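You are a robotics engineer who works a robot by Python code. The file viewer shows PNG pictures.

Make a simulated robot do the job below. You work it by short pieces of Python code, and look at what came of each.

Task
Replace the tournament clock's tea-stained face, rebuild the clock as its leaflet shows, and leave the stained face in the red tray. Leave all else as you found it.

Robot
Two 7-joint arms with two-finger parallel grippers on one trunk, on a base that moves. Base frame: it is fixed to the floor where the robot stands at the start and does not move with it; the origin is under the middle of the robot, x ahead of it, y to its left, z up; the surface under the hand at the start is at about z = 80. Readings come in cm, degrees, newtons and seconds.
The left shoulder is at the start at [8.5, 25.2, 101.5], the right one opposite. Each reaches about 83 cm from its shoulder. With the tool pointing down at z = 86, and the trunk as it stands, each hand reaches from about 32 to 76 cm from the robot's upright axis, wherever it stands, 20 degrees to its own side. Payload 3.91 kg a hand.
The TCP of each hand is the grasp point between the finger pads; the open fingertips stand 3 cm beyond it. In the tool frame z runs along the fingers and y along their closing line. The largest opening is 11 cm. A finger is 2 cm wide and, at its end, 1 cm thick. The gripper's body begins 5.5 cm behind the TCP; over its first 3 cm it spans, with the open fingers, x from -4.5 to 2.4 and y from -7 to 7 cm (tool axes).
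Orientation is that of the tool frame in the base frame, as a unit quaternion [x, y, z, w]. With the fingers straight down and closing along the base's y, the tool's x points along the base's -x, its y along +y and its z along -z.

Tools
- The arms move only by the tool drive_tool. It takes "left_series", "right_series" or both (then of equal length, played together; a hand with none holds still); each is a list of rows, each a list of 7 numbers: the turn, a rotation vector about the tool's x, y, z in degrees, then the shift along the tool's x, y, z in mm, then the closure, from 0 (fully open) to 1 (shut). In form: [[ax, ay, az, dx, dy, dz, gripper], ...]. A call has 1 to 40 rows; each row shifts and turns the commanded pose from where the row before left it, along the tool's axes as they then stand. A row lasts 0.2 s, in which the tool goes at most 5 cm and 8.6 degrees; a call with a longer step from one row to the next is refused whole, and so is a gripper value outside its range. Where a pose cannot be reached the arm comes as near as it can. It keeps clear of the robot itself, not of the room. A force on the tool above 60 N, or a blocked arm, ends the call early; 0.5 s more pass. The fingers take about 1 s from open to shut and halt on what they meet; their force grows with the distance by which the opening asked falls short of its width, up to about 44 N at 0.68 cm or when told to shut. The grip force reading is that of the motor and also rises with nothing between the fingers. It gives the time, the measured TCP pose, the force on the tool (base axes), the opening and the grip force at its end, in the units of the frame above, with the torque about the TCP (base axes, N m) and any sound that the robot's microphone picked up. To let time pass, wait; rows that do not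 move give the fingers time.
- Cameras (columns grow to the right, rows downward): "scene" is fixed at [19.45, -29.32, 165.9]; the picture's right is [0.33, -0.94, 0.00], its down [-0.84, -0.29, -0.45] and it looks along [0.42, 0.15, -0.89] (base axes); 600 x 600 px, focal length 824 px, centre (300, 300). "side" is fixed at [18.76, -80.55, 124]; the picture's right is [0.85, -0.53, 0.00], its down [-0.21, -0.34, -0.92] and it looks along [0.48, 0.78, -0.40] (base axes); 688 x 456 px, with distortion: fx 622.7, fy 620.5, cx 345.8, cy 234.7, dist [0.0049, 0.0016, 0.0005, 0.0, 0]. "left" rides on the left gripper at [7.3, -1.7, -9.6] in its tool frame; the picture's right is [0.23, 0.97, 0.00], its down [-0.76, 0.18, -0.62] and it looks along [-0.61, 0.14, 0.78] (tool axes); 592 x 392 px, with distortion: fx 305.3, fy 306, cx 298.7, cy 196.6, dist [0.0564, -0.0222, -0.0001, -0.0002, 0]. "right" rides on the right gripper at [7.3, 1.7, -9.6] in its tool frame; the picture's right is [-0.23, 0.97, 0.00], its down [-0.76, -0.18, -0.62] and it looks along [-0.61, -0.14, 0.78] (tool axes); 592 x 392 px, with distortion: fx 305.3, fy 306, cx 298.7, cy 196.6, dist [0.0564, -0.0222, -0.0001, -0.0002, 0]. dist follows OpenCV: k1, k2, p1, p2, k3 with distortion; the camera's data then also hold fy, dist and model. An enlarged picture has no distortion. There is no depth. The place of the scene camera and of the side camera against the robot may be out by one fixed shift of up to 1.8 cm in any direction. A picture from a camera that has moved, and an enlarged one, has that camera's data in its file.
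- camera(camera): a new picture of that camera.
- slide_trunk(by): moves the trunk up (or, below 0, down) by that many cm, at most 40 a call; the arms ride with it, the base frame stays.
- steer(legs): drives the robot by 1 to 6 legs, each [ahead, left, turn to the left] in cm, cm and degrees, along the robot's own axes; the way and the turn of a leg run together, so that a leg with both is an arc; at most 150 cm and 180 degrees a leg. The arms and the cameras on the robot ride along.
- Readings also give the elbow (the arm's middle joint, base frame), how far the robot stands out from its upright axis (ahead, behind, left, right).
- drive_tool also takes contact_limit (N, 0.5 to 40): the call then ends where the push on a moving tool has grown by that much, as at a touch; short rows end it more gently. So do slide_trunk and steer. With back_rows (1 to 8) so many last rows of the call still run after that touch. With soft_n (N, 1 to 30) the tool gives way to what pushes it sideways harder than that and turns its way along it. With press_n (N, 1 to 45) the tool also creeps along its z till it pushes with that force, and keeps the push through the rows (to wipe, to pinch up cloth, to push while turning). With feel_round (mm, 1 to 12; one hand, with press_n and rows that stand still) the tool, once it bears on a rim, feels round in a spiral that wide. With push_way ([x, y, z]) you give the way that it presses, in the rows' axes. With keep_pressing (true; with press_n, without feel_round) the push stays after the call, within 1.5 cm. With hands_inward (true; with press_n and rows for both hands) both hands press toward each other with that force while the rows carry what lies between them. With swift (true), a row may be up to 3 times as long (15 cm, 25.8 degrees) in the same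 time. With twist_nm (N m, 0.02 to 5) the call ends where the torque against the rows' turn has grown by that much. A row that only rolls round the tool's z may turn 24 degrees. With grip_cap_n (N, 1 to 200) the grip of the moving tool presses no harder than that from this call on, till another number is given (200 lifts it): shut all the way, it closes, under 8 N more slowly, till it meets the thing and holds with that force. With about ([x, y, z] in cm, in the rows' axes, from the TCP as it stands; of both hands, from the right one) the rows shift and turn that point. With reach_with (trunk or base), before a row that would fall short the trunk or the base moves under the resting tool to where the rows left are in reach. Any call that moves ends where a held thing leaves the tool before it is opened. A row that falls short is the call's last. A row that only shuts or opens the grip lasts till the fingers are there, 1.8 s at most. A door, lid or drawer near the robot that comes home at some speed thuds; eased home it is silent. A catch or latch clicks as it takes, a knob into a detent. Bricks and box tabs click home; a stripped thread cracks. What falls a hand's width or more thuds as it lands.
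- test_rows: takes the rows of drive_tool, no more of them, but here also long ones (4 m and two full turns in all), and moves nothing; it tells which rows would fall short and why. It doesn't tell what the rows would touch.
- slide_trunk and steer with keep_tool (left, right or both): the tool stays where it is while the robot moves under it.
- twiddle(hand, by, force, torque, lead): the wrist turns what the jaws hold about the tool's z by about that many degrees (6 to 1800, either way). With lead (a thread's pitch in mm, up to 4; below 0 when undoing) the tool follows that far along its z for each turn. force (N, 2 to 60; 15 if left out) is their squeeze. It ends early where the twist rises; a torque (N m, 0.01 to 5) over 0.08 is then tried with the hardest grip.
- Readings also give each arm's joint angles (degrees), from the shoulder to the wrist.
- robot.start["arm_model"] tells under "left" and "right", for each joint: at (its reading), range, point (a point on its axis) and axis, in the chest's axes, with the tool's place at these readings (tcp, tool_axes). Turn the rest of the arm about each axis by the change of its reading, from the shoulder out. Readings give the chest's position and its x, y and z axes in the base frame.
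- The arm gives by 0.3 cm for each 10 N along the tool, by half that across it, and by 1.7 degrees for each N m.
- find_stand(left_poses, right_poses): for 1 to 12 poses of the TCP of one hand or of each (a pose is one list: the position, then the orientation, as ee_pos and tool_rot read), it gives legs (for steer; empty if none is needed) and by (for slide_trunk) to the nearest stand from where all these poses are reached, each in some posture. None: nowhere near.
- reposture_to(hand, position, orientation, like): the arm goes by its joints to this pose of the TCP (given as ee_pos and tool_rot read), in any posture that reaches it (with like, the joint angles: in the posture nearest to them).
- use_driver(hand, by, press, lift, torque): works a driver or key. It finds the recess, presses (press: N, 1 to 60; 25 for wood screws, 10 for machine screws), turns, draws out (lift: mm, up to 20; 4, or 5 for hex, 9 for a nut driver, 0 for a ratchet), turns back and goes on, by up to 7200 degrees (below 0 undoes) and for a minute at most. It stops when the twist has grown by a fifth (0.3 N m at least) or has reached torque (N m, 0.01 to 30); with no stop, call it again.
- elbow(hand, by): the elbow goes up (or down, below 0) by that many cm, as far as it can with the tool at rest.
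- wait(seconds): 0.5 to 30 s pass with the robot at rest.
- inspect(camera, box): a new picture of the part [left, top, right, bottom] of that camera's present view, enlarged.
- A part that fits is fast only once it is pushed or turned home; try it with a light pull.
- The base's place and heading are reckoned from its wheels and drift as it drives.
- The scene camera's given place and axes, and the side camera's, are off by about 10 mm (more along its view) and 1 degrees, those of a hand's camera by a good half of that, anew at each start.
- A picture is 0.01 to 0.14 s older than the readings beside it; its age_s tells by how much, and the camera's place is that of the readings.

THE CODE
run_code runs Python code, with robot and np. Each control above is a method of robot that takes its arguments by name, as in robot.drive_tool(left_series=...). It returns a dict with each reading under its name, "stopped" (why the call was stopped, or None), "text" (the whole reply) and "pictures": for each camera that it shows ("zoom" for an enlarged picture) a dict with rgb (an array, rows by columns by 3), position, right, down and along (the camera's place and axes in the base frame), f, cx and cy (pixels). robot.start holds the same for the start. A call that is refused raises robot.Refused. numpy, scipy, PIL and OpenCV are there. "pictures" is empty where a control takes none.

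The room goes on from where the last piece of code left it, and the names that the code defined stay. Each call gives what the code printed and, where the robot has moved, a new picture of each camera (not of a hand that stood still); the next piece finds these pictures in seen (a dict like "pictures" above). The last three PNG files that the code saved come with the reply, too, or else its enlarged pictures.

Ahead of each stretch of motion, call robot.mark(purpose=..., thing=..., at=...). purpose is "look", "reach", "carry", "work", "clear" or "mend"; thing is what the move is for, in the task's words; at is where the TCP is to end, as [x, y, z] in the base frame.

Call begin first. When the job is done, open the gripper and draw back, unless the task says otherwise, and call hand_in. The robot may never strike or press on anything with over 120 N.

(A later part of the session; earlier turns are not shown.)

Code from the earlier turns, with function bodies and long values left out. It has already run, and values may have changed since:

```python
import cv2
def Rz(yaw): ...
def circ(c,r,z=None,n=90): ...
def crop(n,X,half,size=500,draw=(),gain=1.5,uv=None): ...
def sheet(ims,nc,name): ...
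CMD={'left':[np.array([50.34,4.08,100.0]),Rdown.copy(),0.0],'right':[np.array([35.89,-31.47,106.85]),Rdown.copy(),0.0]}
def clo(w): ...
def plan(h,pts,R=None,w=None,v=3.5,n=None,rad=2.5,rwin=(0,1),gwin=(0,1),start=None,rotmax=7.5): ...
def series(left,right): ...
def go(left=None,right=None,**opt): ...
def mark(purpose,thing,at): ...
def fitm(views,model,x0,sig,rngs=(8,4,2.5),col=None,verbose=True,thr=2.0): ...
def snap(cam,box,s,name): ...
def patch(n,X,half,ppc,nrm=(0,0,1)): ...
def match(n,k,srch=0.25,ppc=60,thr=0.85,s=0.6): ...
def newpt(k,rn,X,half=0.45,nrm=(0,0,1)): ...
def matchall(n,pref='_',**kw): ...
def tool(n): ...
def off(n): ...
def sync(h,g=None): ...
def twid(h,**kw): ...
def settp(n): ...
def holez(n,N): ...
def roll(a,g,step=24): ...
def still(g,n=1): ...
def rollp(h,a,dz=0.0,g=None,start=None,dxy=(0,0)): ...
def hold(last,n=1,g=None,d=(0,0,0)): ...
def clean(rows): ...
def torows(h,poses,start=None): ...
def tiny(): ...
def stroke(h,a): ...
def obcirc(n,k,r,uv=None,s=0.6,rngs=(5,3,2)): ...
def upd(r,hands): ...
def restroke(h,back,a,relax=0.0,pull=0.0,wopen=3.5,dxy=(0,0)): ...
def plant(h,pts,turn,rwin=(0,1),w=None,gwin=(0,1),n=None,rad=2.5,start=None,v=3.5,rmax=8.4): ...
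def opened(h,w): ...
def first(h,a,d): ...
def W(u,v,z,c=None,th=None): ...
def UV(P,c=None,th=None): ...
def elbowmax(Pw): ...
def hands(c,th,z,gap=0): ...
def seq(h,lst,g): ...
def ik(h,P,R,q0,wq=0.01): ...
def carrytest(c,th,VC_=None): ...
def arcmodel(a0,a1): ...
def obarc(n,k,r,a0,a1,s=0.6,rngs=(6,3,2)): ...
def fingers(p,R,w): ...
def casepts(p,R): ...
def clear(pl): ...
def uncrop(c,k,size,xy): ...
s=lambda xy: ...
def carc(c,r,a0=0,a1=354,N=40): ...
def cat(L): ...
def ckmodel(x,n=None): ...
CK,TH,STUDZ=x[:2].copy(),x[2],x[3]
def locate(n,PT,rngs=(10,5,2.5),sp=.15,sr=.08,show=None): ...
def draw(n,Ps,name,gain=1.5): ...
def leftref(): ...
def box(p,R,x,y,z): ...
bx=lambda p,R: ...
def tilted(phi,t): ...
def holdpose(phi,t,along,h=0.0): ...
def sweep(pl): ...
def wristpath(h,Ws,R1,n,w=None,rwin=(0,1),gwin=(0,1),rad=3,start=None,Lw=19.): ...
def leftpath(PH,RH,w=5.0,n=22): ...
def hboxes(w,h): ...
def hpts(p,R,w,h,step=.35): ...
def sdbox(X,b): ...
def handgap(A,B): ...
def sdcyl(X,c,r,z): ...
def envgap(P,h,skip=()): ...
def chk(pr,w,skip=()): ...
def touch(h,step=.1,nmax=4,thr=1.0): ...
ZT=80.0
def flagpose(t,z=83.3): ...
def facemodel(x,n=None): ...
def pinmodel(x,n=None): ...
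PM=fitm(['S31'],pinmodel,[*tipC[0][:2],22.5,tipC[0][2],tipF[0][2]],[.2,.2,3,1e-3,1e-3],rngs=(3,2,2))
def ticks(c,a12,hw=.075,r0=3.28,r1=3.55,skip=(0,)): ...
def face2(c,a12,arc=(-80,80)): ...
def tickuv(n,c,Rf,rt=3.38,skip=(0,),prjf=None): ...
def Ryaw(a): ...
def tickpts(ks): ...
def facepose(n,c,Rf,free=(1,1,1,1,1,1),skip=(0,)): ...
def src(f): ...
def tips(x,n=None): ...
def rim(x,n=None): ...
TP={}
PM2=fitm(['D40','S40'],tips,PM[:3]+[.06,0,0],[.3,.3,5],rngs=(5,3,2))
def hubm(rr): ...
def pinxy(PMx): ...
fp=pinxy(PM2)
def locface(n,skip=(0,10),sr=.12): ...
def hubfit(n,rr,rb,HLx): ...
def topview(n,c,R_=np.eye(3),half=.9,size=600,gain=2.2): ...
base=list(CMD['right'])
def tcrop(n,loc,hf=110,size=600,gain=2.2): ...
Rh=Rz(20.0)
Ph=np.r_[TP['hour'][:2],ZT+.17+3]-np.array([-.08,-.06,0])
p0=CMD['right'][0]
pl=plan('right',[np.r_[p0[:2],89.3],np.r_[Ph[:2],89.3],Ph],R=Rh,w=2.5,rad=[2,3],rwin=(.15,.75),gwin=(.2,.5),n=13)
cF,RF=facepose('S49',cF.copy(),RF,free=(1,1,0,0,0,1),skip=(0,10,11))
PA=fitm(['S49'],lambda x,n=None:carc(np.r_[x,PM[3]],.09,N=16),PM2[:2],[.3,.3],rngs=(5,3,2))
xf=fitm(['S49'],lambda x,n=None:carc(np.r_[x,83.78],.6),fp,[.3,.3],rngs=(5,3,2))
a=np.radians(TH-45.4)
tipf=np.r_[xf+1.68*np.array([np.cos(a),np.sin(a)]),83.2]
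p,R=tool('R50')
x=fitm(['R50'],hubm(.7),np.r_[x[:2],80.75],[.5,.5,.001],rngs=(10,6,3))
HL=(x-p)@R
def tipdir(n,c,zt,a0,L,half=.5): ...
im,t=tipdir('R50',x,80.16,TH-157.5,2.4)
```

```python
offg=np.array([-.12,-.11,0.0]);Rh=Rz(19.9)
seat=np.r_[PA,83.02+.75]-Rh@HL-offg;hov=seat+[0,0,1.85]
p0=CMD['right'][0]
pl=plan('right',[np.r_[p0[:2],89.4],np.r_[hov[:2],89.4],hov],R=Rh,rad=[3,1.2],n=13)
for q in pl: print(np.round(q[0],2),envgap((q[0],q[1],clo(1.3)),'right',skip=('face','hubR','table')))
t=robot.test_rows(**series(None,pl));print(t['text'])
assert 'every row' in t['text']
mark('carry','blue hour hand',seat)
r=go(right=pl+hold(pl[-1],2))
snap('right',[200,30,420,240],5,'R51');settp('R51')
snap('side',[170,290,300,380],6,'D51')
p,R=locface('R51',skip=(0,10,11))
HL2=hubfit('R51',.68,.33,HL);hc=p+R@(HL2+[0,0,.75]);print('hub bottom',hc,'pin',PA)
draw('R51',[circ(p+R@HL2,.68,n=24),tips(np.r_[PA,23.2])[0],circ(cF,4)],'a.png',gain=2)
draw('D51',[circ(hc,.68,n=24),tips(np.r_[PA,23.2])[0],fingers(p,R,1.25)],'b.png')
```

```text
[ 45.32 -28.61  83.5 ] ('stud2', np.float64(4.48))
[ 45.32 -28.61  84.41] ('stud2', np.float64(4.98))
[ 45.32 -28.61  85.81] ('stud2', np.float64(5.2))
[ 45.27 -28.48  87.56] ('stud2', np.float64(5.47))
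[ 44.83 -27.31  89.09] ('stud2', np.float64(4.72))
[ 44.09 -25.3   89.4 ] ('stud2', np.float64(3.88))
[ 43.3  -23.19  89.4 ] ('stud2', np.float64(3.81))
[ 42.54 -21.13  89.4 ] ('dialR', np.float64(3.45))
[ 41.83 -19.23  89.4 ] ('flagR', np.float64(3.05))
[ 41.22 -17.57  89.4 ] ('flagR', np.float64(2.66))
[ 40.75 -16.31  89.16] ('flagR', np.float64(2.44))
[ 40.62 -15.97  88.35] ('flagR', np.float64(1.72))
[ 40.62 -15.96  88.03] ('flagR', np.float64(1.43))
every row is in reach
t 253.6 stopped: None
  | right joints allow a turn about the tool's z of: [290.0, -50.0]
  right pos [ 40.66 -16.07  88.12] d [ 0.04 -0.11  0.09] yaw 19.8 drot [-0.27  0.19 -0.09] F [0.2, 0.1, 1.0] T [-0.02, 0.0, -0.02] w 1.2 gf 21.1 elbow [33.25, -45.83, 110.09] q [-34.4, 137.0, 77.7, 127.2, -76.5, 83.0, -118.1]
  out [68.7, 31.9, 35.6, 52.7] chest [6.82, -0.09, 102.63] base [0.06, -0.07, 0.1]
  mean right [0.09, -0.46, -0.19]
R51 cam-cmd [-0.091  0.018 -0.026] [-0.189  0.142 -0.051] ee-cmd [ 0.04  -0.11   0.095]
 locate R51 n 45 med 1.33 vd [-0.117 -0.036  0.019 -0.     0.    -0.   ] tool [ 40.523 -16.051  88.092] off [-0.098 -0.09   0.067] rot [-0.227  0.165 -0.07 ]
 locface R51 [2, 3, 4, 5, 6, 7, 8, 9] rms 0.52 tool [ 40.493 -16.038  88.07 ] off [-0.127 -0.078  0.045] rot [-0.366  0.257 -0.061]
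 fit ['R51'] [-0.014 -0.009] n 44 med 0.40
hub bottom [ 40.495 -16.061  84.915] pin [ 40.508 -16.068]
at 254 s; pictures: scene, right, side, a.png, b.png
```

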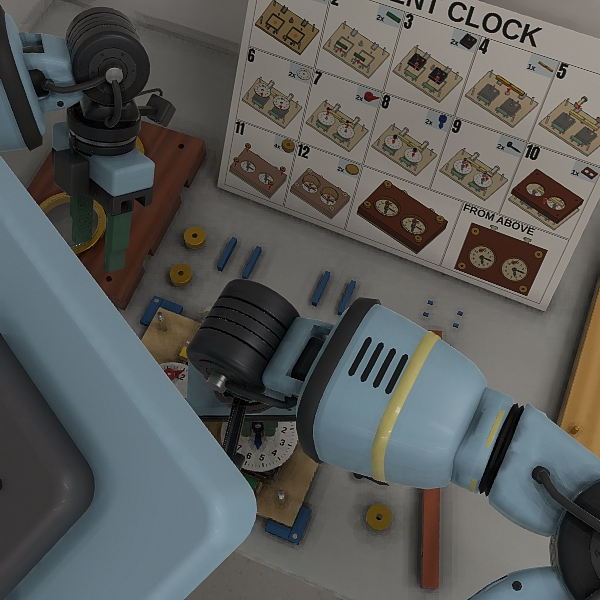

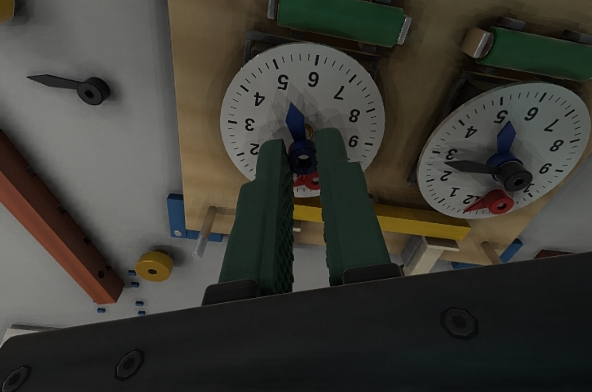

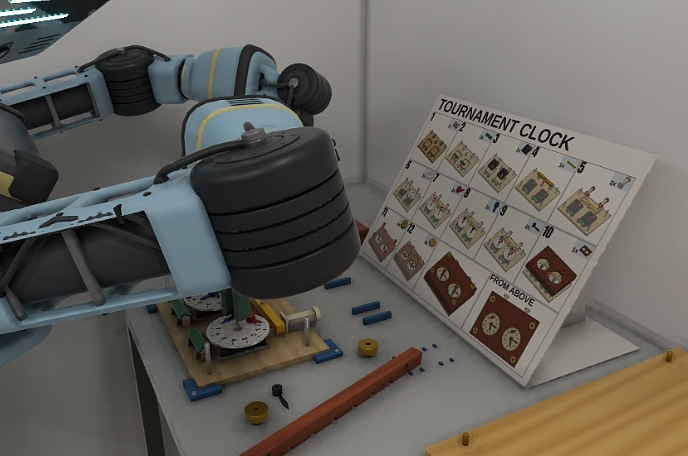

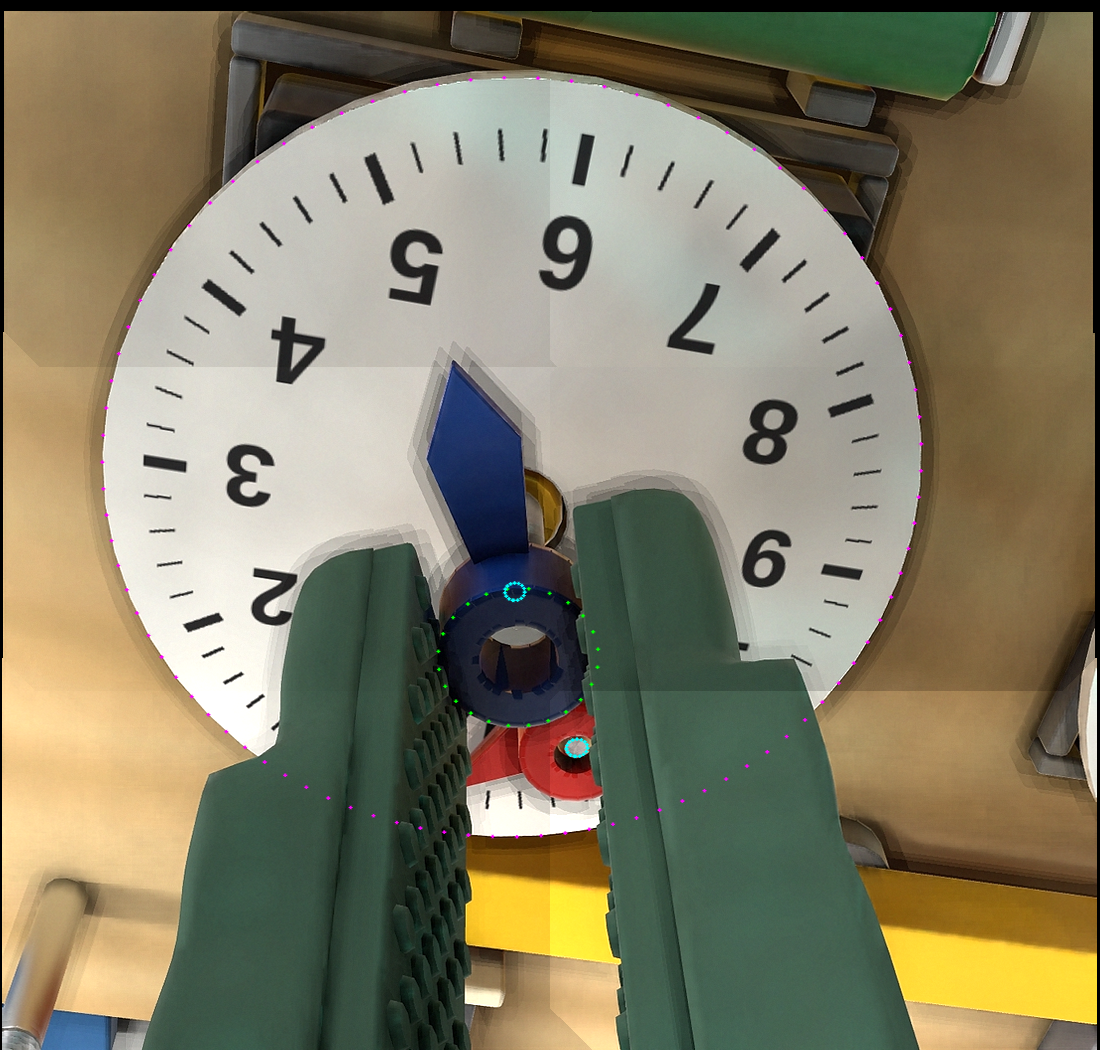

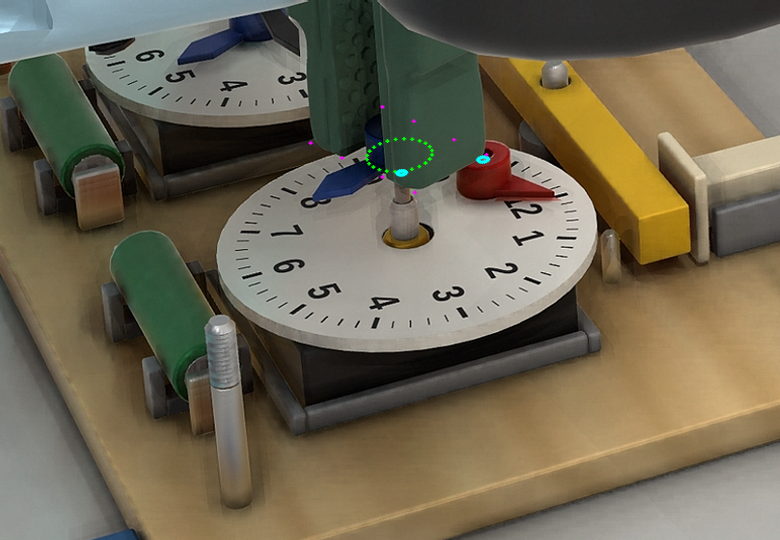

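```python
p0=CMD['right'][0].copy();dz=83.03-hc[2]
mark('work','blue hour hand',p0+[.05,0,dz])
pl=plan('right',[p0+[.055,-.005,dz]],n=10)
r=go(right=pl+hold(pl[-1],3),contact_limit=4)
snap('right',[160,0,420,200],5,'R52');settp('R52')
p,R=locface('R52',skip=(0,10,11))
HL3=hubfit('R52',.68,.33,HL);hc=p+R@(HL3+[0,0,.75]);print('hub bottom',hc,'pin',PA)
sheet([crop('R52',hc,260,800,draw=[circ(p+R@HL3,.68,n=24),tips(np.r_[PA,23.2])[0]],gain=2.2)],1,'a.png')
```

```text
t 256.4 stopped: None
  | right joints allow a turn about the tool's z of: [290.0, -50.0]
  | heard: snap
  right pos [ 40.61 -15.99  86.23] d [-0.07 -0.02  0.09] yaw 19.8 drot [-0.27  0.19 -0.09] F [-0.8, 0.2, -0.2] T [0.01, 0.02, -0.03] w 1.2 gf 21.5 elbow [33.75, -45.69, 109.69] q [-35.9, 137.2, 75.9, 127.7, -79.1, 81.2, -117.6]
  out [68.7, 31.9, 35.6, 52.7] chest [6.81, -0.09, 102.63] base [0.06, -0.07, 0.1]
  mean right [-0.97, -0.06, 1.05]
R52 cam-cmd [-0.227 -0.11  -0.066] [-0.317  0.319  0.014] ee-cmd [-0.065 -0.025  0.09 ]
 locate R52 n 43 med 1.42 vd [-0.132 -0.084  0.068 -0.     0.     0.   ] tool [ 40.511 -16.062  86.253] off [-0.165 -0.097  0.113] rot [-0.291  0.253 -0.038]
 locface R52 [2, 3, 4, 5, 6, 7, 8, 9] rms 0.45 tool [ 40.468 -16.054  86.24 ] off [-0.208 -0.089  0.1  ] rot [-0.432  0.255  0.086]
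 fit ['R52'] [-0.017 -0.01 ] n 42 med 0.56
hub bottom [ 40.472 -16.081  83.085] pin [ 40.508 -16.068]
at 256 s; pictures: scene, right, side, a.png
```

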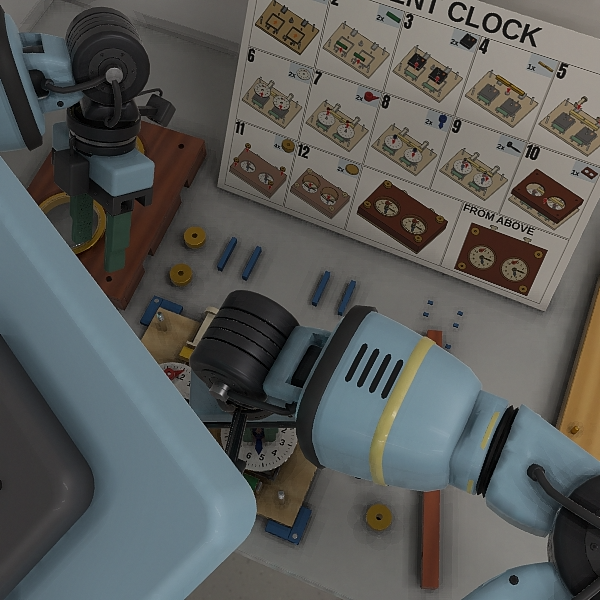

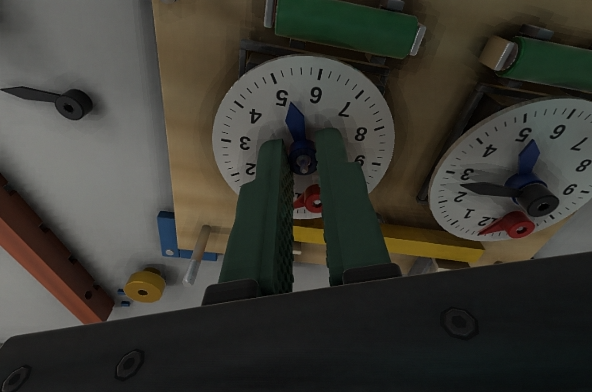

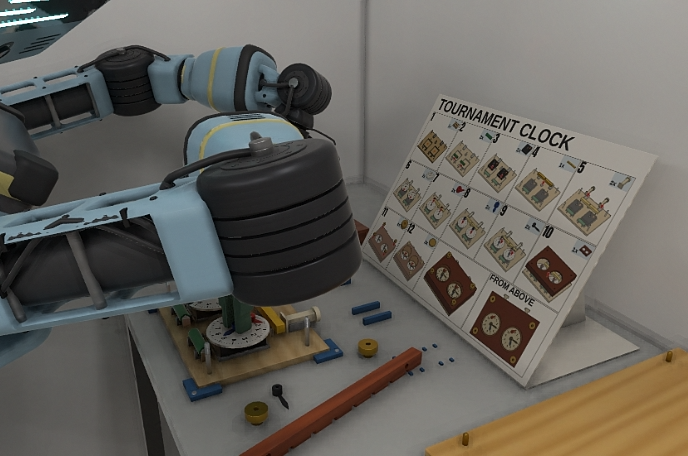

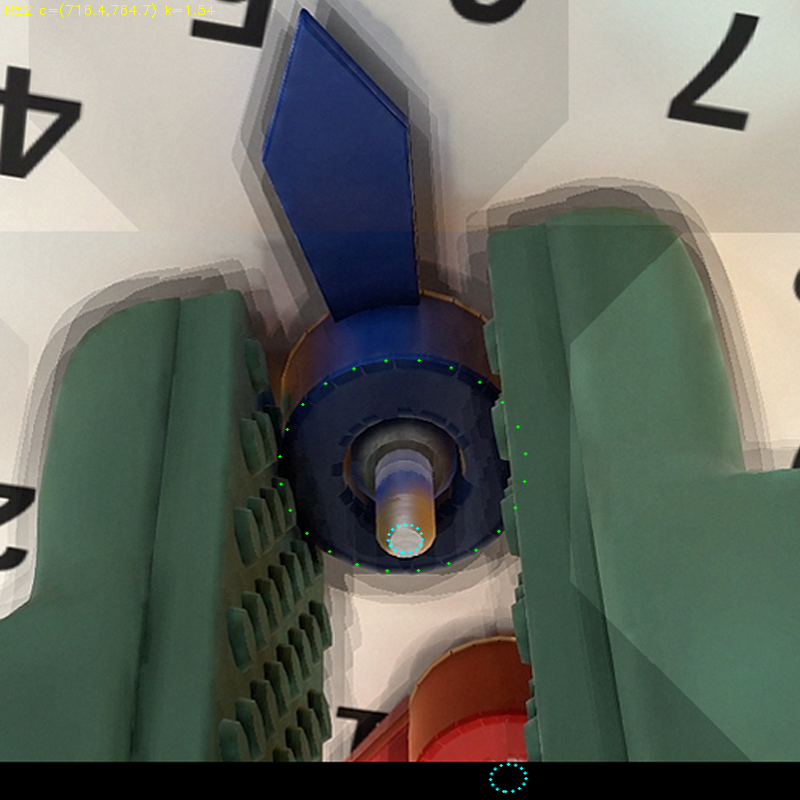

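```python
base=list(CMD['right'])
r=go(right=hold(base,1,d=(0,0,-.08))+hold(base,3,d=(0,0,-.16)))
snap('right',[260,110,350,200],6,'R53');settp('R53')
r=go(right=hold(base,1,d=(0,0,0.02))+hold(base,3,d=(0,0,.2)))
snap('right',[260,110,350,200],6,'R54');settp('R54')
snap('side',[170,290,300,380],6,'D54')
cD,RD=facepose('D54',cF.copy(),RF,free=(1,0,1,1,1,1),skip=(0,10,11))
sheet([tcrop(n,HL,130) for n in('R52','R53','R54')],3,'a.png')
```

```text
t 257.3 stopped: None
  | right joints allow a turn about the tool's z of: [290.0, -50.0]
  right pos [ 40.62 -15.98  86.22] d [-0.06 -0.01  0.24] yaw 19.9 drot [-0.42  0.39  0.02] F [-3.1, -1.9, 4.6] T [-0.04, 0.07, 0.01] w 1.2 gf 20.9 elbow [33.82, -45.74, 109.49] q [-35.9, 137.2, 75.8, 127.6, -79.1, 81.2, -117.6]
  out [68.7, 31.9, 35.6, 52.7] chest [6.78, -0.09, 102.63] base [0.06, -0.07, 0.1]
  mean right [-3.02, -1.68, 5.24]
R53 cam-cmd [-0.222 -0.101  0.078] [-0.374  0.355  0.003] ee-cmd [-0.055 -0.015  0.24 ]
t 258.2 stopped: None
  | right joints allow a turn about the tool's z of: [290.0, -50.0]
  right pos [ 40.66 -15.97  86.28] d [-0.02 -0.   -0.06] yaw 19.9 drot [-0.23 -0.04  0.02] F [-1.5, -0.6, -0.8] T [-0.01, 0.11, 0.03] w 1.2 gf 21.0 elbow [33.96, -45.7, 109.83] q [-35.7, 137.2, 75.8, 127.8, -79.2, 81.0, -117.5]
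  out [68.7, 31.9, 35.6, 52.7] chest [6.82, -0.1, 102.63] base [0.06, -0.07, 0.1]
  mean right [-1.18, -1.24, -1.03]
R54 cam-cmd [-0.138 -0.032 -0.127] [-0.194  0.03  -0.004] ee-cmd [-0.015 -0.005 -0.06 ]
 face D54 8 rms 0.26 [ 40.608 -16.074  83.026] tilt [0.412 0.214] a12 -3.39
at 258 s; pictures: scene, side, a.png
```

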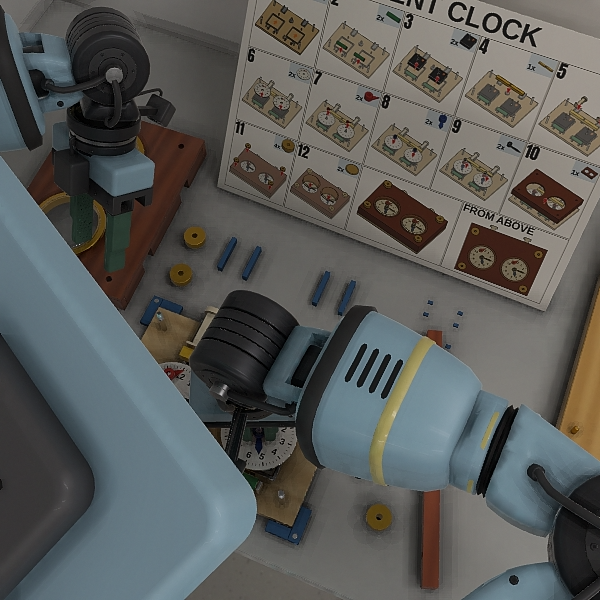

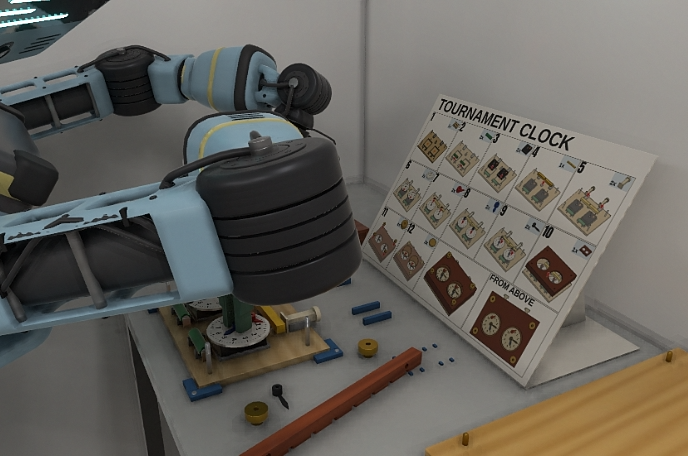

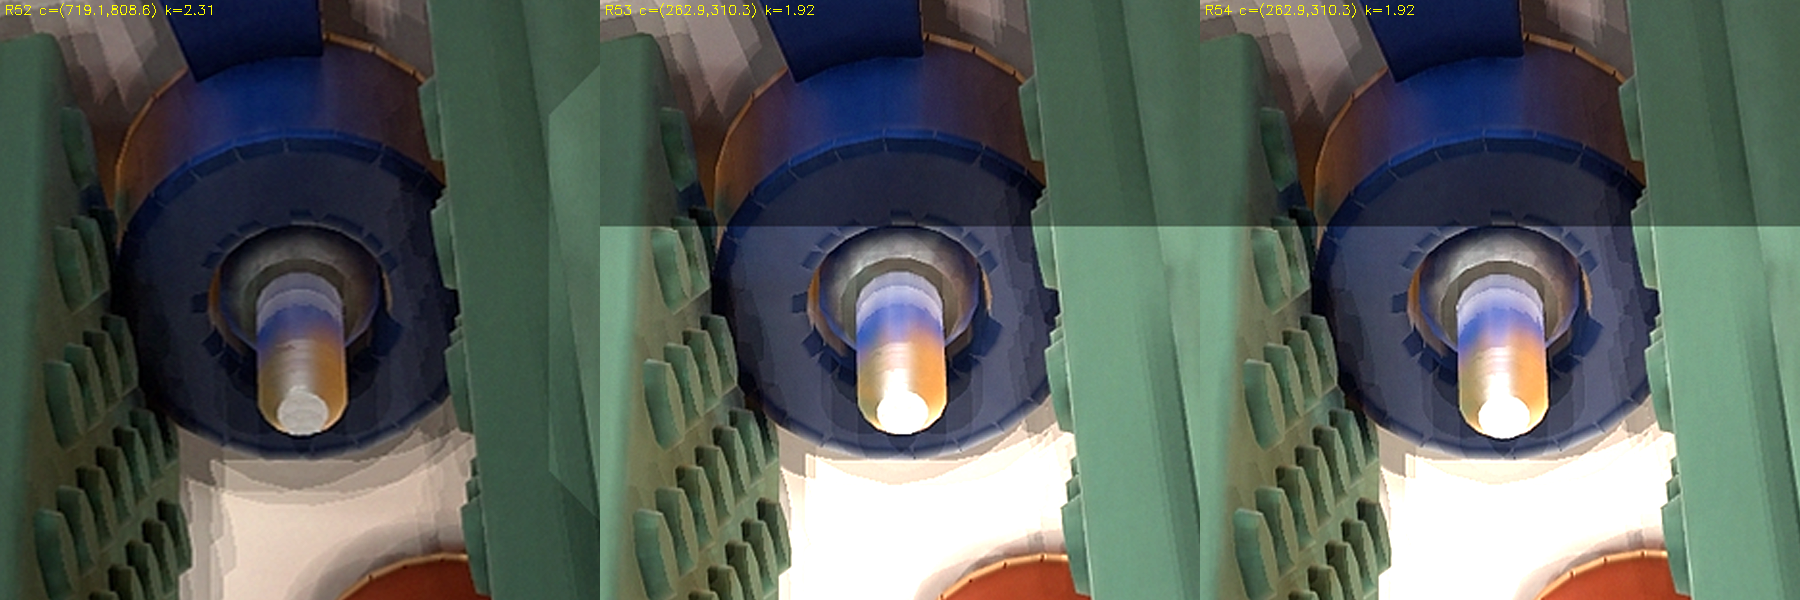

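```python
r=go(right=hold(base,2,d=(-.04,-.03,0.01)))
mark('clear','blue hour hand',CMD['right'][0])
op=opened('right',2.1)
Rm=Rz(TH)
Pm=np.r_[TP['min'][:2],ZT+.30+3]-np.array([-.08,-.06,0])
p0=CMD['right'][0]
pl=plan('right',[np.r_[p0[:2],89.0],np.r_[Pm[:2],89.0],Pm],R=Rm,w=2.4,rad=[1.5,3],rwin=(.17,.75),gwin=(.2,.5),n=12,start=op[-1])
for q in pl: print(np.round(q[0],2),round(11*(1-q[2]),1),envgap(q,'right',skip=('face','fbl','dialR','table')))
t=robot.test_rows(**series(None,op+pl));print(t['text'])
assert 'every row' in t['text']
r=go(right=op,grip_cap_n=200)
mark('reach','black minute hand',Pm)
r=go(right=pl+hold(pl[-1],2))
snap('right',[190,80,380,210],6,'R55');settp('R55')
snap('scene',[200,380,320,500],6,'S55')
p,R=tool('R55')
x=fitm(['R55'],hubm(.6),np.r_[TP['min'][:2],80.85],[.5,.5,.001],rngs=(20,8,4));print('hub in tool',(x-p)@R)
cF,RF=facepose('S55',cF.copy(),RF,free=(1,1,0,0,0,1),skip=(0,10,11))
PA=fitm(['S55'],lambda x,n=None:carc(np.r_[x,PM[3]],.09,N=16),PA,[.3,.3],rngs=(5,3,2))
a=np.radians(TH-157.5);tiph=np.r_[PA+2.4*np.array([np.cos(a),np.sin(a)]),83.2]
sheet([crop('R55',x+[0,-1,0],380,700,draw=[circ(x,.6,n=24),fingers(p,R,2.4)],gain=2),crop('S55',np.r_[PA,83.4],260,700,draw=[tips(np.r_[PA,23])[0],tiph],gain=1.5)],2,'a.png')
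```

```text
t 258.7 stopped: None
  | right joints allow a turn about the tool's z of: [290.0, -50.0]
  right pos [ 40.64 -15.97  86.23] d [0.   0.03 0.08] yaw 19.8 drot [-0.23 -0.04 -0.09] F [-1.4, -0.7, 1.3] T [0.01, 0.05, 0.01] w 1.2 gf 21.7 elbow [33.96, -45.7, 109.83] q [-35.7, 137.1, 75.7, 127.9, -79.4, 80.9, -117.4]
  out [68.7, 31.9, 35.6, 52.7] chest [6.8, -0.1, 102.63] base [0.06, -0.07, 0.1]
[ 40.64 -16.    86.5 ] 2.1 ('hubR', np.float64(0.3))
[ 40.64 -16.    87.47] 2.1 ('hubR', np.float64(0.3))
[ 40.64 -16.54  88.76] 2.1 ('hubR', np.float64(1.04))
[ 40.67 -18.33  89.  ] 2.2 ('hubR', np.float64(1.28))
[ 40.71 -20.41  89.  ] 2.3 ('hubR', np.float64(1.92))
[ 40.74 -22.62  89.  ] 2.4 ('hubR', np.float64(3.82))
[ 40.77 -24.82  88.92] 2.4 ('stud0', np.float64(4.93))
[ 40.8  -26.52  87.84] 2.4 ('pNR', np.float64(3.61))
[ 40.81 -26.96  86.08] 2.4 ('pNR', np.float64(2.21))
[ 40.81 -26.96  84.62] 2.4 ('pNR', np.float64(1.83))
[ 40.81 -26.96  83.65] 2.4 ('pNR', np.float64(1.83))
[ 40.81 -26.96  83.3 ] 2.4 ('pNR', np.float64(1.83))
every row is in reach
t 259.3 stopped: None
  | right joints allow a turn about the tool's z of: [290.0, -50.0]
  right pos [ 40.52 -16.04  86.06] d [-0.12 -0.04 -0.09] yaw 19.8 drot [-0.23 -0.04 -0.09] F [-0.6, 0.4, 0.7] T [0.0, 0.0, -0.03] w 2.12 gf 0.1 elbow [33.96, -45.7, 109.83] q [-35.8, 137.1, 75.6, 128.0, -79.6, 80.8, -117.4]
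  out [68.7, 31.9, 35.6, 52.7] chest [6.83, -0.09, 102.63] base [0.06, -0.07, 0.1]
  mean right [-0.43, -0.69, 0.12]
t 262.2 stopped: None
  | right joints allow a turn about the tool's z of: [280.0, -60.0]
  right pos [ 40.68 -26.95  83.35] d [-0.13  0.01  0.05] yaw -3.2 drot [-0.23  0.01 -0.04] F [0.0, 0.1, -0.5] T [0.02, 0.01, -0.01] w 2.45 gf 0.1 elbow [25.66, -53.34, 106.21] q [-37.2, 117.1, 70.8, 130.5, -85.9, 82.7, -110.8]
  out [68.7, 31.9, 35.6, 60.5] chest [6.86, 0.02, 102.92] base [0.06, -0.07, 0.1]
  mean right [0.23, 0.36, 0.08]
R55 cam-cmd [-0.254 -0.137  0.032] [-0.367  0.012  0.033] ee-cmd [-0.128  0.011  0.05 ]
 fit ['R55'] [ 40.8   -26.964  80.85 ] n 32 med 0.82
hub in tool [-0.055  0.008  2.475]
 face S55 9 rms 0.30 [ 40.606 -16.047  82.955] tilt [-0. -0.] a12 -3.29
 fit ['S55'] [ 40.572 -16.039] n 16 med 0.11
at 262 s; pictures: scene, right, side, a.png
```

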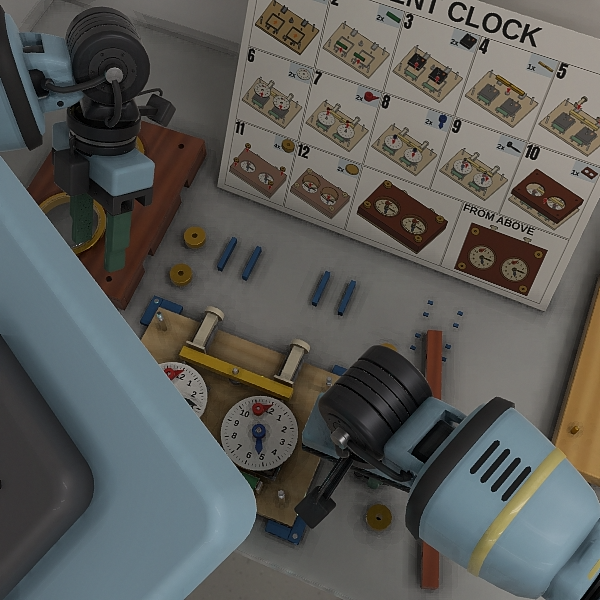

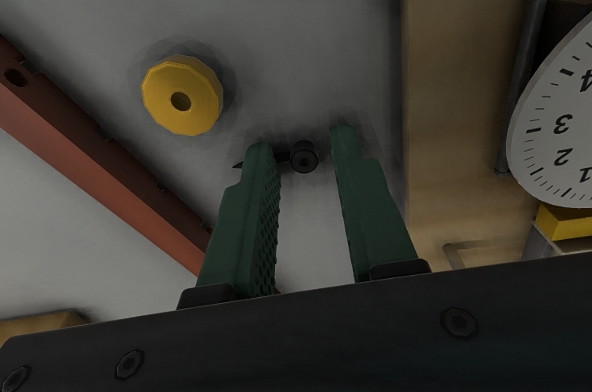

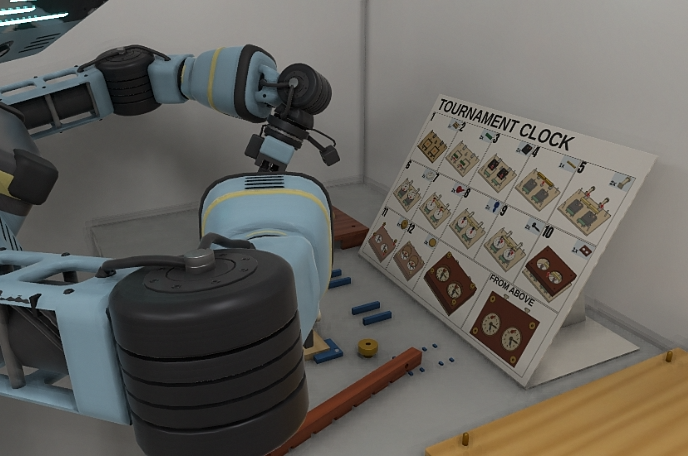

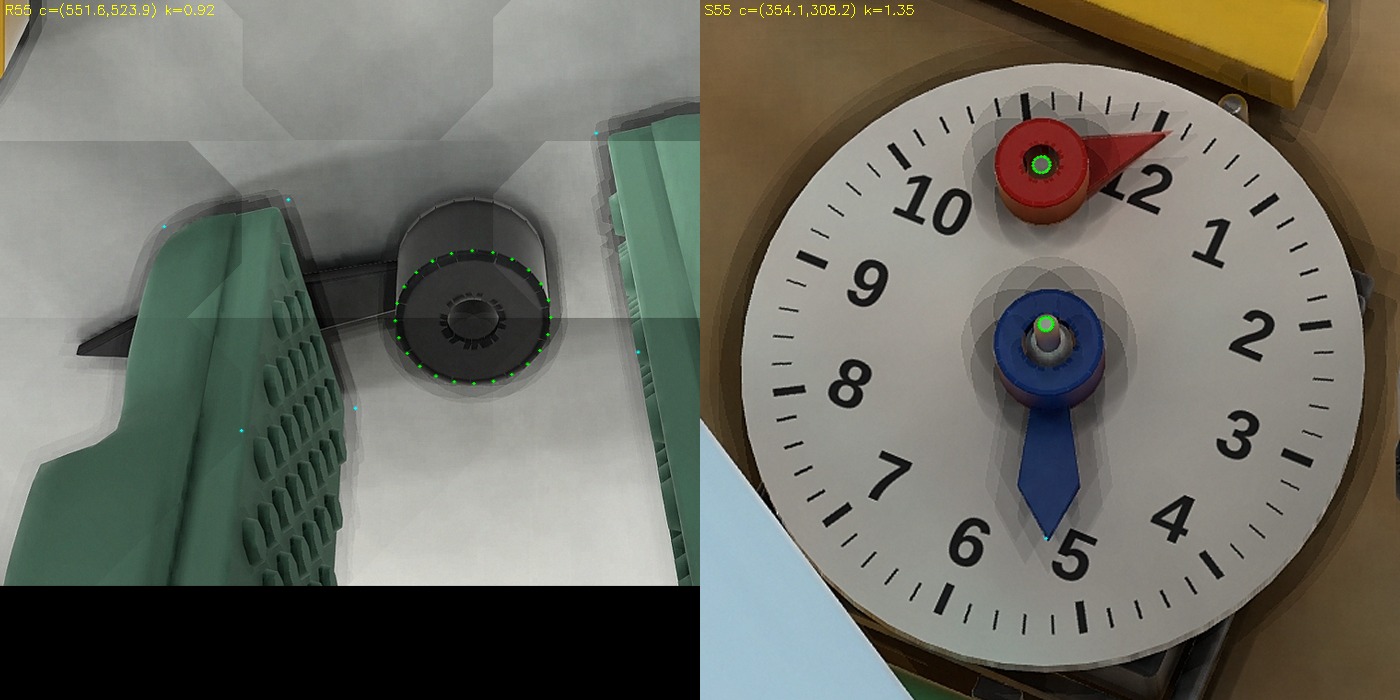

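```python
r=go(right=hold(CMD['right'],1,g=1.0)+hold(CMD['right'],2,g=1.0),grip_cap_n=22)
snap('right',[190,80,380,210],6,'R56');settp('R56')
p,R=tool('R56')
x=fitm(['R56'],hubm(.6),np.r_[x[:2],80.85],[.5,.5,.001],rngs=(10,6,3));HL=(x-p)@R;print('hub in tool',HL)
im,t=tipdir('R56',x,80.16,TH-90,3.38)
sheet([crop('R56',x+[0,-1.2,-.3],330,500,draw=[circ(x,.6,n=24),t],gain=2),im],2,'a.png')
```

```text
t 263.6 stopped: None
  | right joints allow a turn about the tool's z of: [280.0, -60.0]
  right pos [ 40.68 -26.95  83.36] d [-0.13  0.01  0.06] yaw -3.2 drot [-0.23  0.01 -0.04] F [0.8, -0.4, -0.2] T [-0.02, -0.01, -0.01] w 1.1 gf 20.0 elbow [25.66, -53.34, 106.21] q [-37.2, 117.1, 70.8, 130.5, -85.9, 82.7, -110.8]
  out [68.7, 31.9, 35.6, 60.5] chest [6.86, 0.02, 102.92] base [0.06, -0.07, 0.1]
  mean right [0.01, 0.18, -0.06]
R56 cam-cmd [-0.253 -0.137  0.043] [-0.364  0.001  0.03 ] ee-cmd [-0.128  0.011  0.06 ]
 fit ['R56'] [ 40.795 -26.974  80.85 ] n 32 med 0.87
hub in tool [-0.051 -0.003  2.48 ]
at 264 s; pictures: scene, right, side, a.png
```

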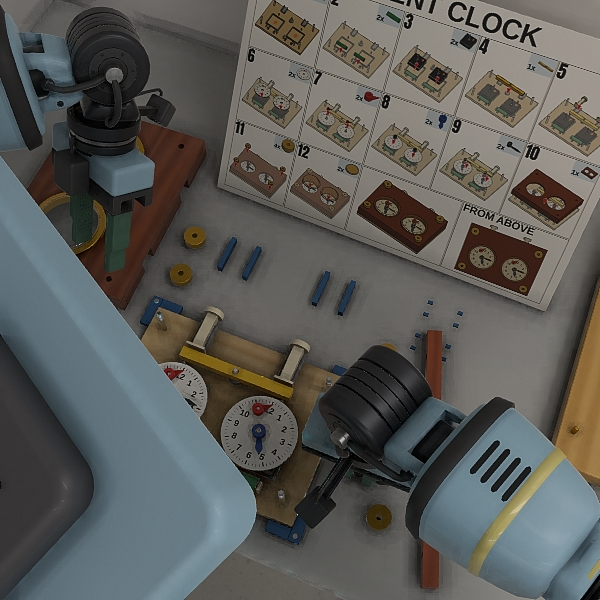

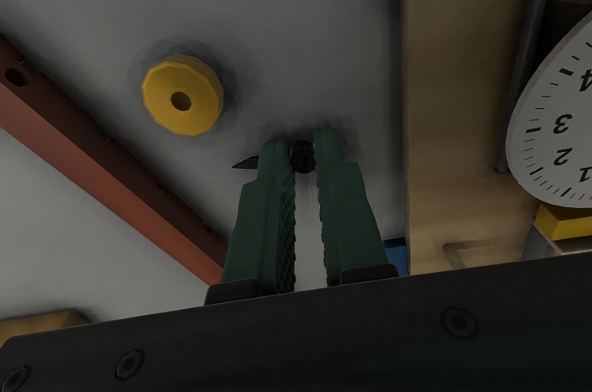

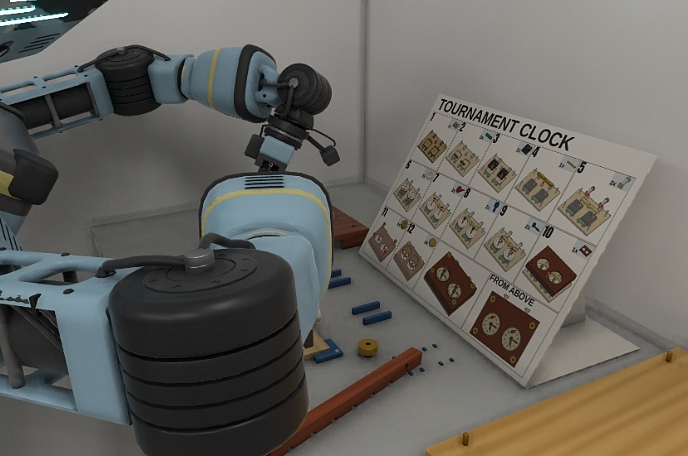

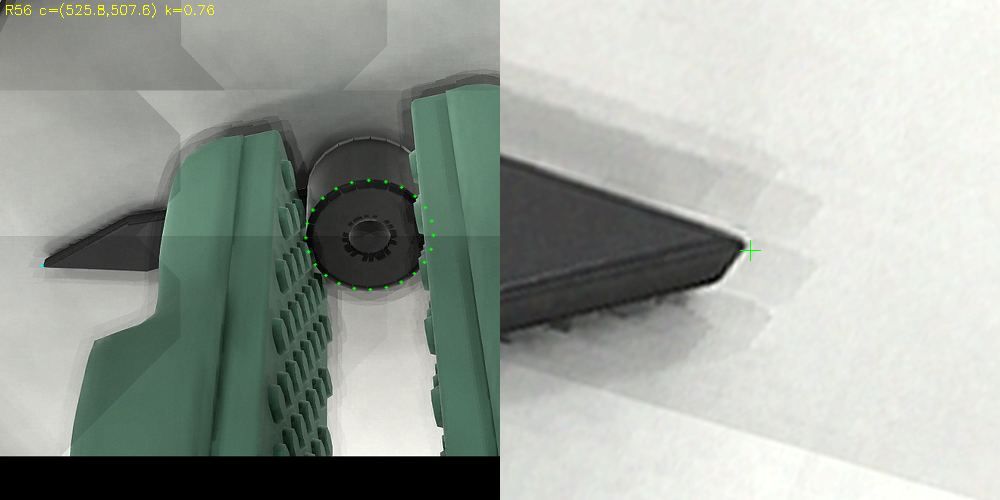

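```python
offg=np.array([-.13,-.08,0.03]);Rm=Rz(TH-.2)
seat=np.r_[PA,83.87+.85]-Rm@HL-offg;hov=seat+[0,0,0.95]
p0=CMD['right'][0]
pl=plan('right',[np.r_[p0[:2],89.3],np.r_[hov[:2],89.3],hov],R=Rm,rad=[3,1.1],n=12)
for q in pl: print(np.round(q[0],2),envgap((q[0],q[1],clo(1.3)),'right',skip=('face','table')))
t=robot.test_rows(**series(None,pl));print(t['text'])
assert 'every row' in t['text']
mark('carry','black minute hand',seat)
r=go(right=pl+hold(pl[-1],2))
snap('right',[200,30,420,240],5,'R57');settp('R57')
snap('side',[170,290,300,380],6,'D57')
p,R=locface('R57',skip=(0,10,11))
HL2=hubfit('R57',.6,.19,HL);hc=p+R@(HL2+[0,0,.85]);print('hub bottom',hc,'pin',PA)
draw('R57',[circ(p+R@HL2,.6,n=24),tips(np.r_[PA,23])[0],circ(cF,4),circ(PA,.68,z=83.8,n=24)],'a.png',gain=2)
a=np.radians(TH-90);tipm=hc+3.38*np.array([np.cos(a),np.sin(a),0])+[0,0,.16]
draw('D57',[circ(hc,.6,n=24),tips(np.r_[PA,23])[0],tipm],'b.png')
```

```text
[ 40.81 -26.96  83.63] ('pNR', np.float64(2.1))
[ 40.81 -26.96  84.53] ('pNR', np.float64(2.1))
[ 40.81 -26.96  85.9 ] ('pNR', np.float64(2.35))
[ 40.81 -26.77  87.6 ] ('pNR', np.float64(3.52))
[ 40.79 -25.53  89.01] ('dialR', np.float64(4.82))
[ 40.76 -23.5   89.3 ] ('dialR', np.float64(3.76))
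[ 40.73 -21.44  89.3 ] ('dialR', np.float64(3.34))
[ 40.7 -19.5  89.3] ('hubR', np.float64(1.88))
[ 40.68 -17.78  89.3 ] ('hubR', np.float64(1.58))
[ 40.66 -16.43  89.18] ('hubR', np.float64(1.46))
[ 40.65 -15.97  88.45] ('hubR', np.float64(0.73))
[ 40.65 -15.95  88.12] ('hubR', np.float64(0.4))
every row is in reach
t 266.5 stopped: None
  | right joints allow a turn about the tool's z of: [270.0, -80.0]
  right pos [ 40.61 -15.99  88.19] d [-0.04 -0.04  0.07] yaw -3.2 drot [0.   0.11 0.16] F [-0.4, 0.1, 0.1] T [-0.01, -0.01, -0.01] w 1.1 gf 19.7 elbow [33.4, -45.62, 110.89] q [-33.4, 137.0, 76.6, 127.2, -76.1, 82.0, -95.5]
  out [68.7, 31.9, 35.6, 52.7] chest [6.87, 0.02, 102.9] base [0.06, -0.07, 0.1]
  mean right [0.15, -0.08, -0.2]
R57 cam-cmd [-0.1   -0.156 -0.043] [-0.051  0.2    0.206] ee-cmd [-0.042 -0.037  0.07 ]
 locate R57 n 44 med 0.25 vd [-0.11  -0.058  0.02   0.     0.    -0.   ] tool [ 40.52  -16.03   88.175] off [-0.131 -0.077  0.054] rot [-0.024  0.157  0.184]
 locface R57 [3, 4, 5, 6, 7, 8, 9] rms 0.42 tool [ 40.534 -16.021  88.15 ] off [-0.117 -0.068  0.03 ] rot [-0.102  0.193  0.174]
 fit ['R57'] [-0.056 -0.006] n 46 med 0.78
hub bottom [ 40.579 -16.036  84.82 ] pin [ 40.572 -16.039]
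at 267 s; pictures: scene, right, side, a.png, b.png
```

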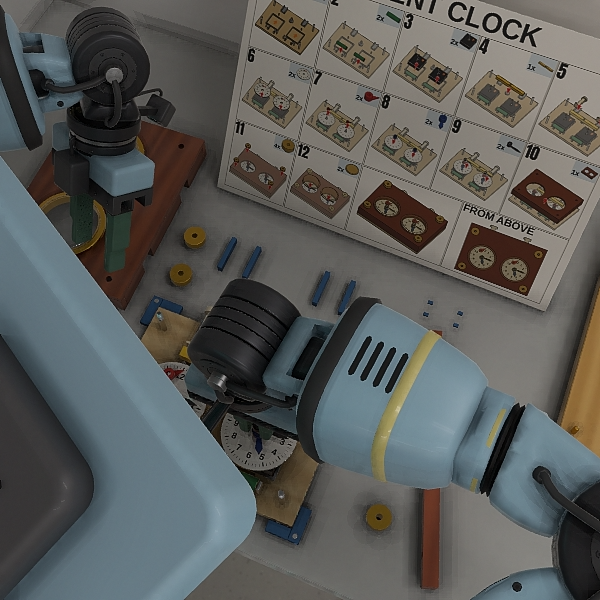

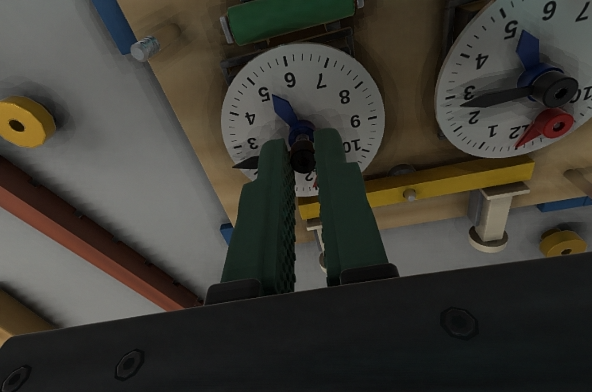

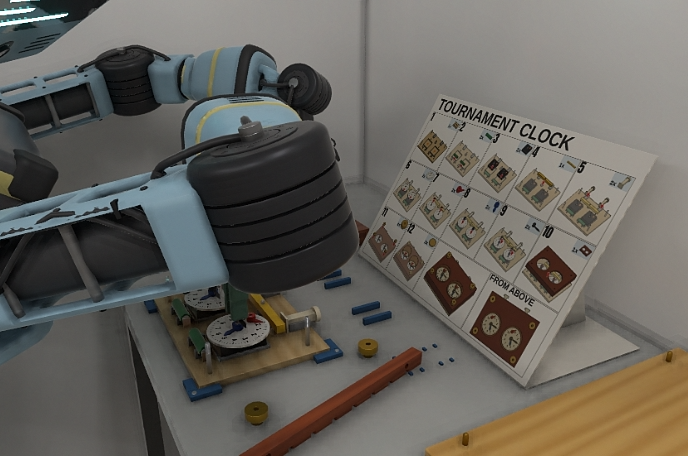

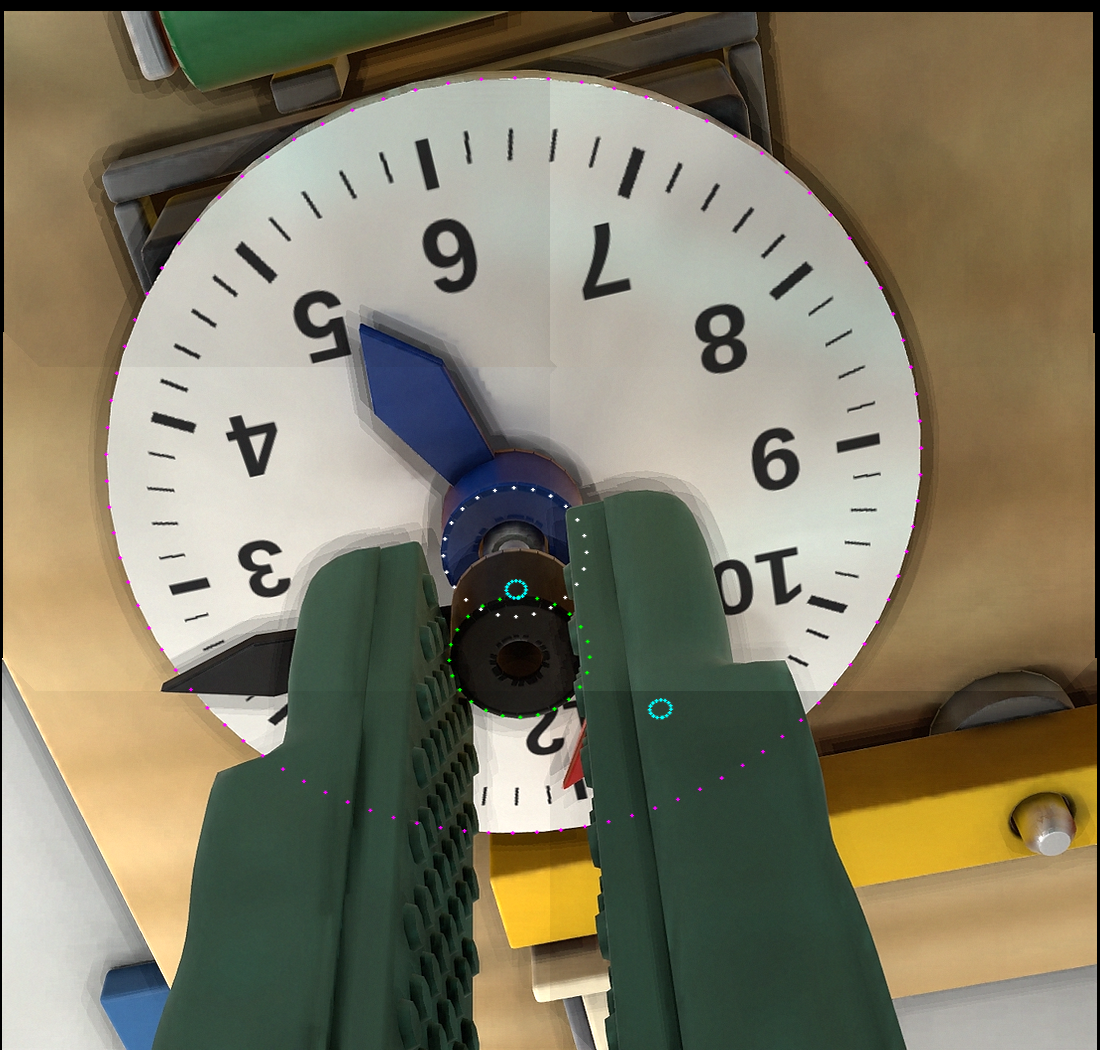

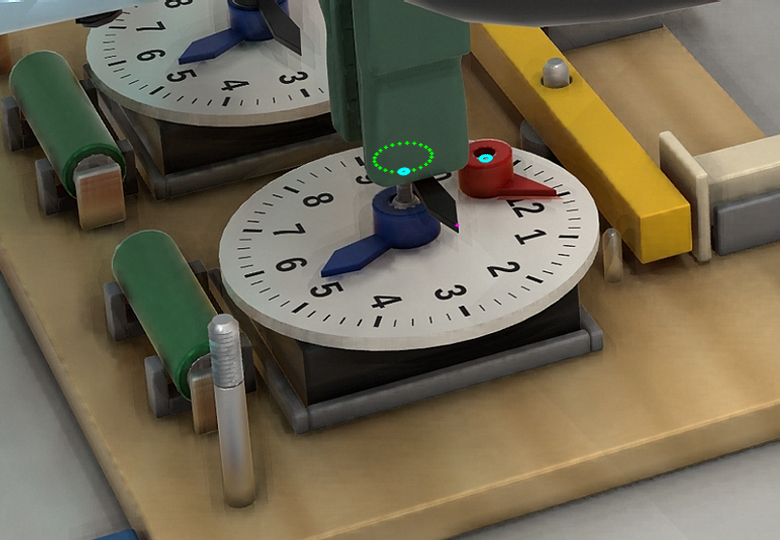

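```python
p0=CMD['right'][0].copy();dz=83.89-hc[2]
mark('work','black minute hand',p0+[0,0,dz])
pl=plan('right',[p0+[.01,0,dz]],n=8)
r=go(right=pl+hold(pl[-1],3),contact_limit=4)
snap('right',[160,0,420,200],5,'R58');settp('R58')
p,R=locface('R58',skip=(0,10,11))
HL3=hubfit('R58',.6,.19,HL);hc=p+R@(HL3+[0,0,.85]);print('hub bottom',hc,'pin',PA)
sheet([crop('R58',hc,260,800,draw=[circ(p+R@HL3,.6,n=24),tips(np.r_[PA,23.2])[0]],gain=2.8)],1,'a.png')
```

```text
t 268.9 stopped: None
  | right joints allow a turn about the tool's z of: [270.0, -80.0]
  | heard: snap
  right pos [ 40.46 -16.    87.22] d [-0.2  -0.05  0.03] yaw -3.2 drot [0.01 0.23 0.16] F [-1.5, -0.2, 0.3] T [0.03, 0.06, 0.0] w 1.1 gf 19.5 elbow [33.22, -45.71, 110.36] q [-34.1, 137.1, 75.7, 127.5, -77.3, 81.1, -95.2]
  out [68.7, 31.9, 35.6, 52.7] chest [6.86, 0.02, 102.9] base [0.06, -0.07, 0.1]
  mean right [-1.26, 0.19, 0.25]
R58 cam-cmd [-0.248 -0.043  0.   ] [0.09  0.292 0.124] ee-cmd [-0.202 -0.047  0.03 ]
 locate R58 n 43 med 0.41 vd [-0.078 -0.059  0.066 -0.    -0.    -0.   ] tool [ 40.482 -16.035  87.271] off [-0.179 -0.082  0.081] rot [0.048 0.26  0.143]
 locface R58 [3, 4, 5, 6, 7, 8, 9] rms 0.52 tool [ 40.49  -16.022  87.247] off [-0.172 -0.069  0.057] rot [-0.093  0.228  0.186]
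 fit ['R58'] [-0.053 -0.004] n 47 med 0.67
hub bottom [ 40.529 -16.035  83.917] pin [ 40.572 -16.039]
at 269 s; pictures: scene, right, side, a.png
```

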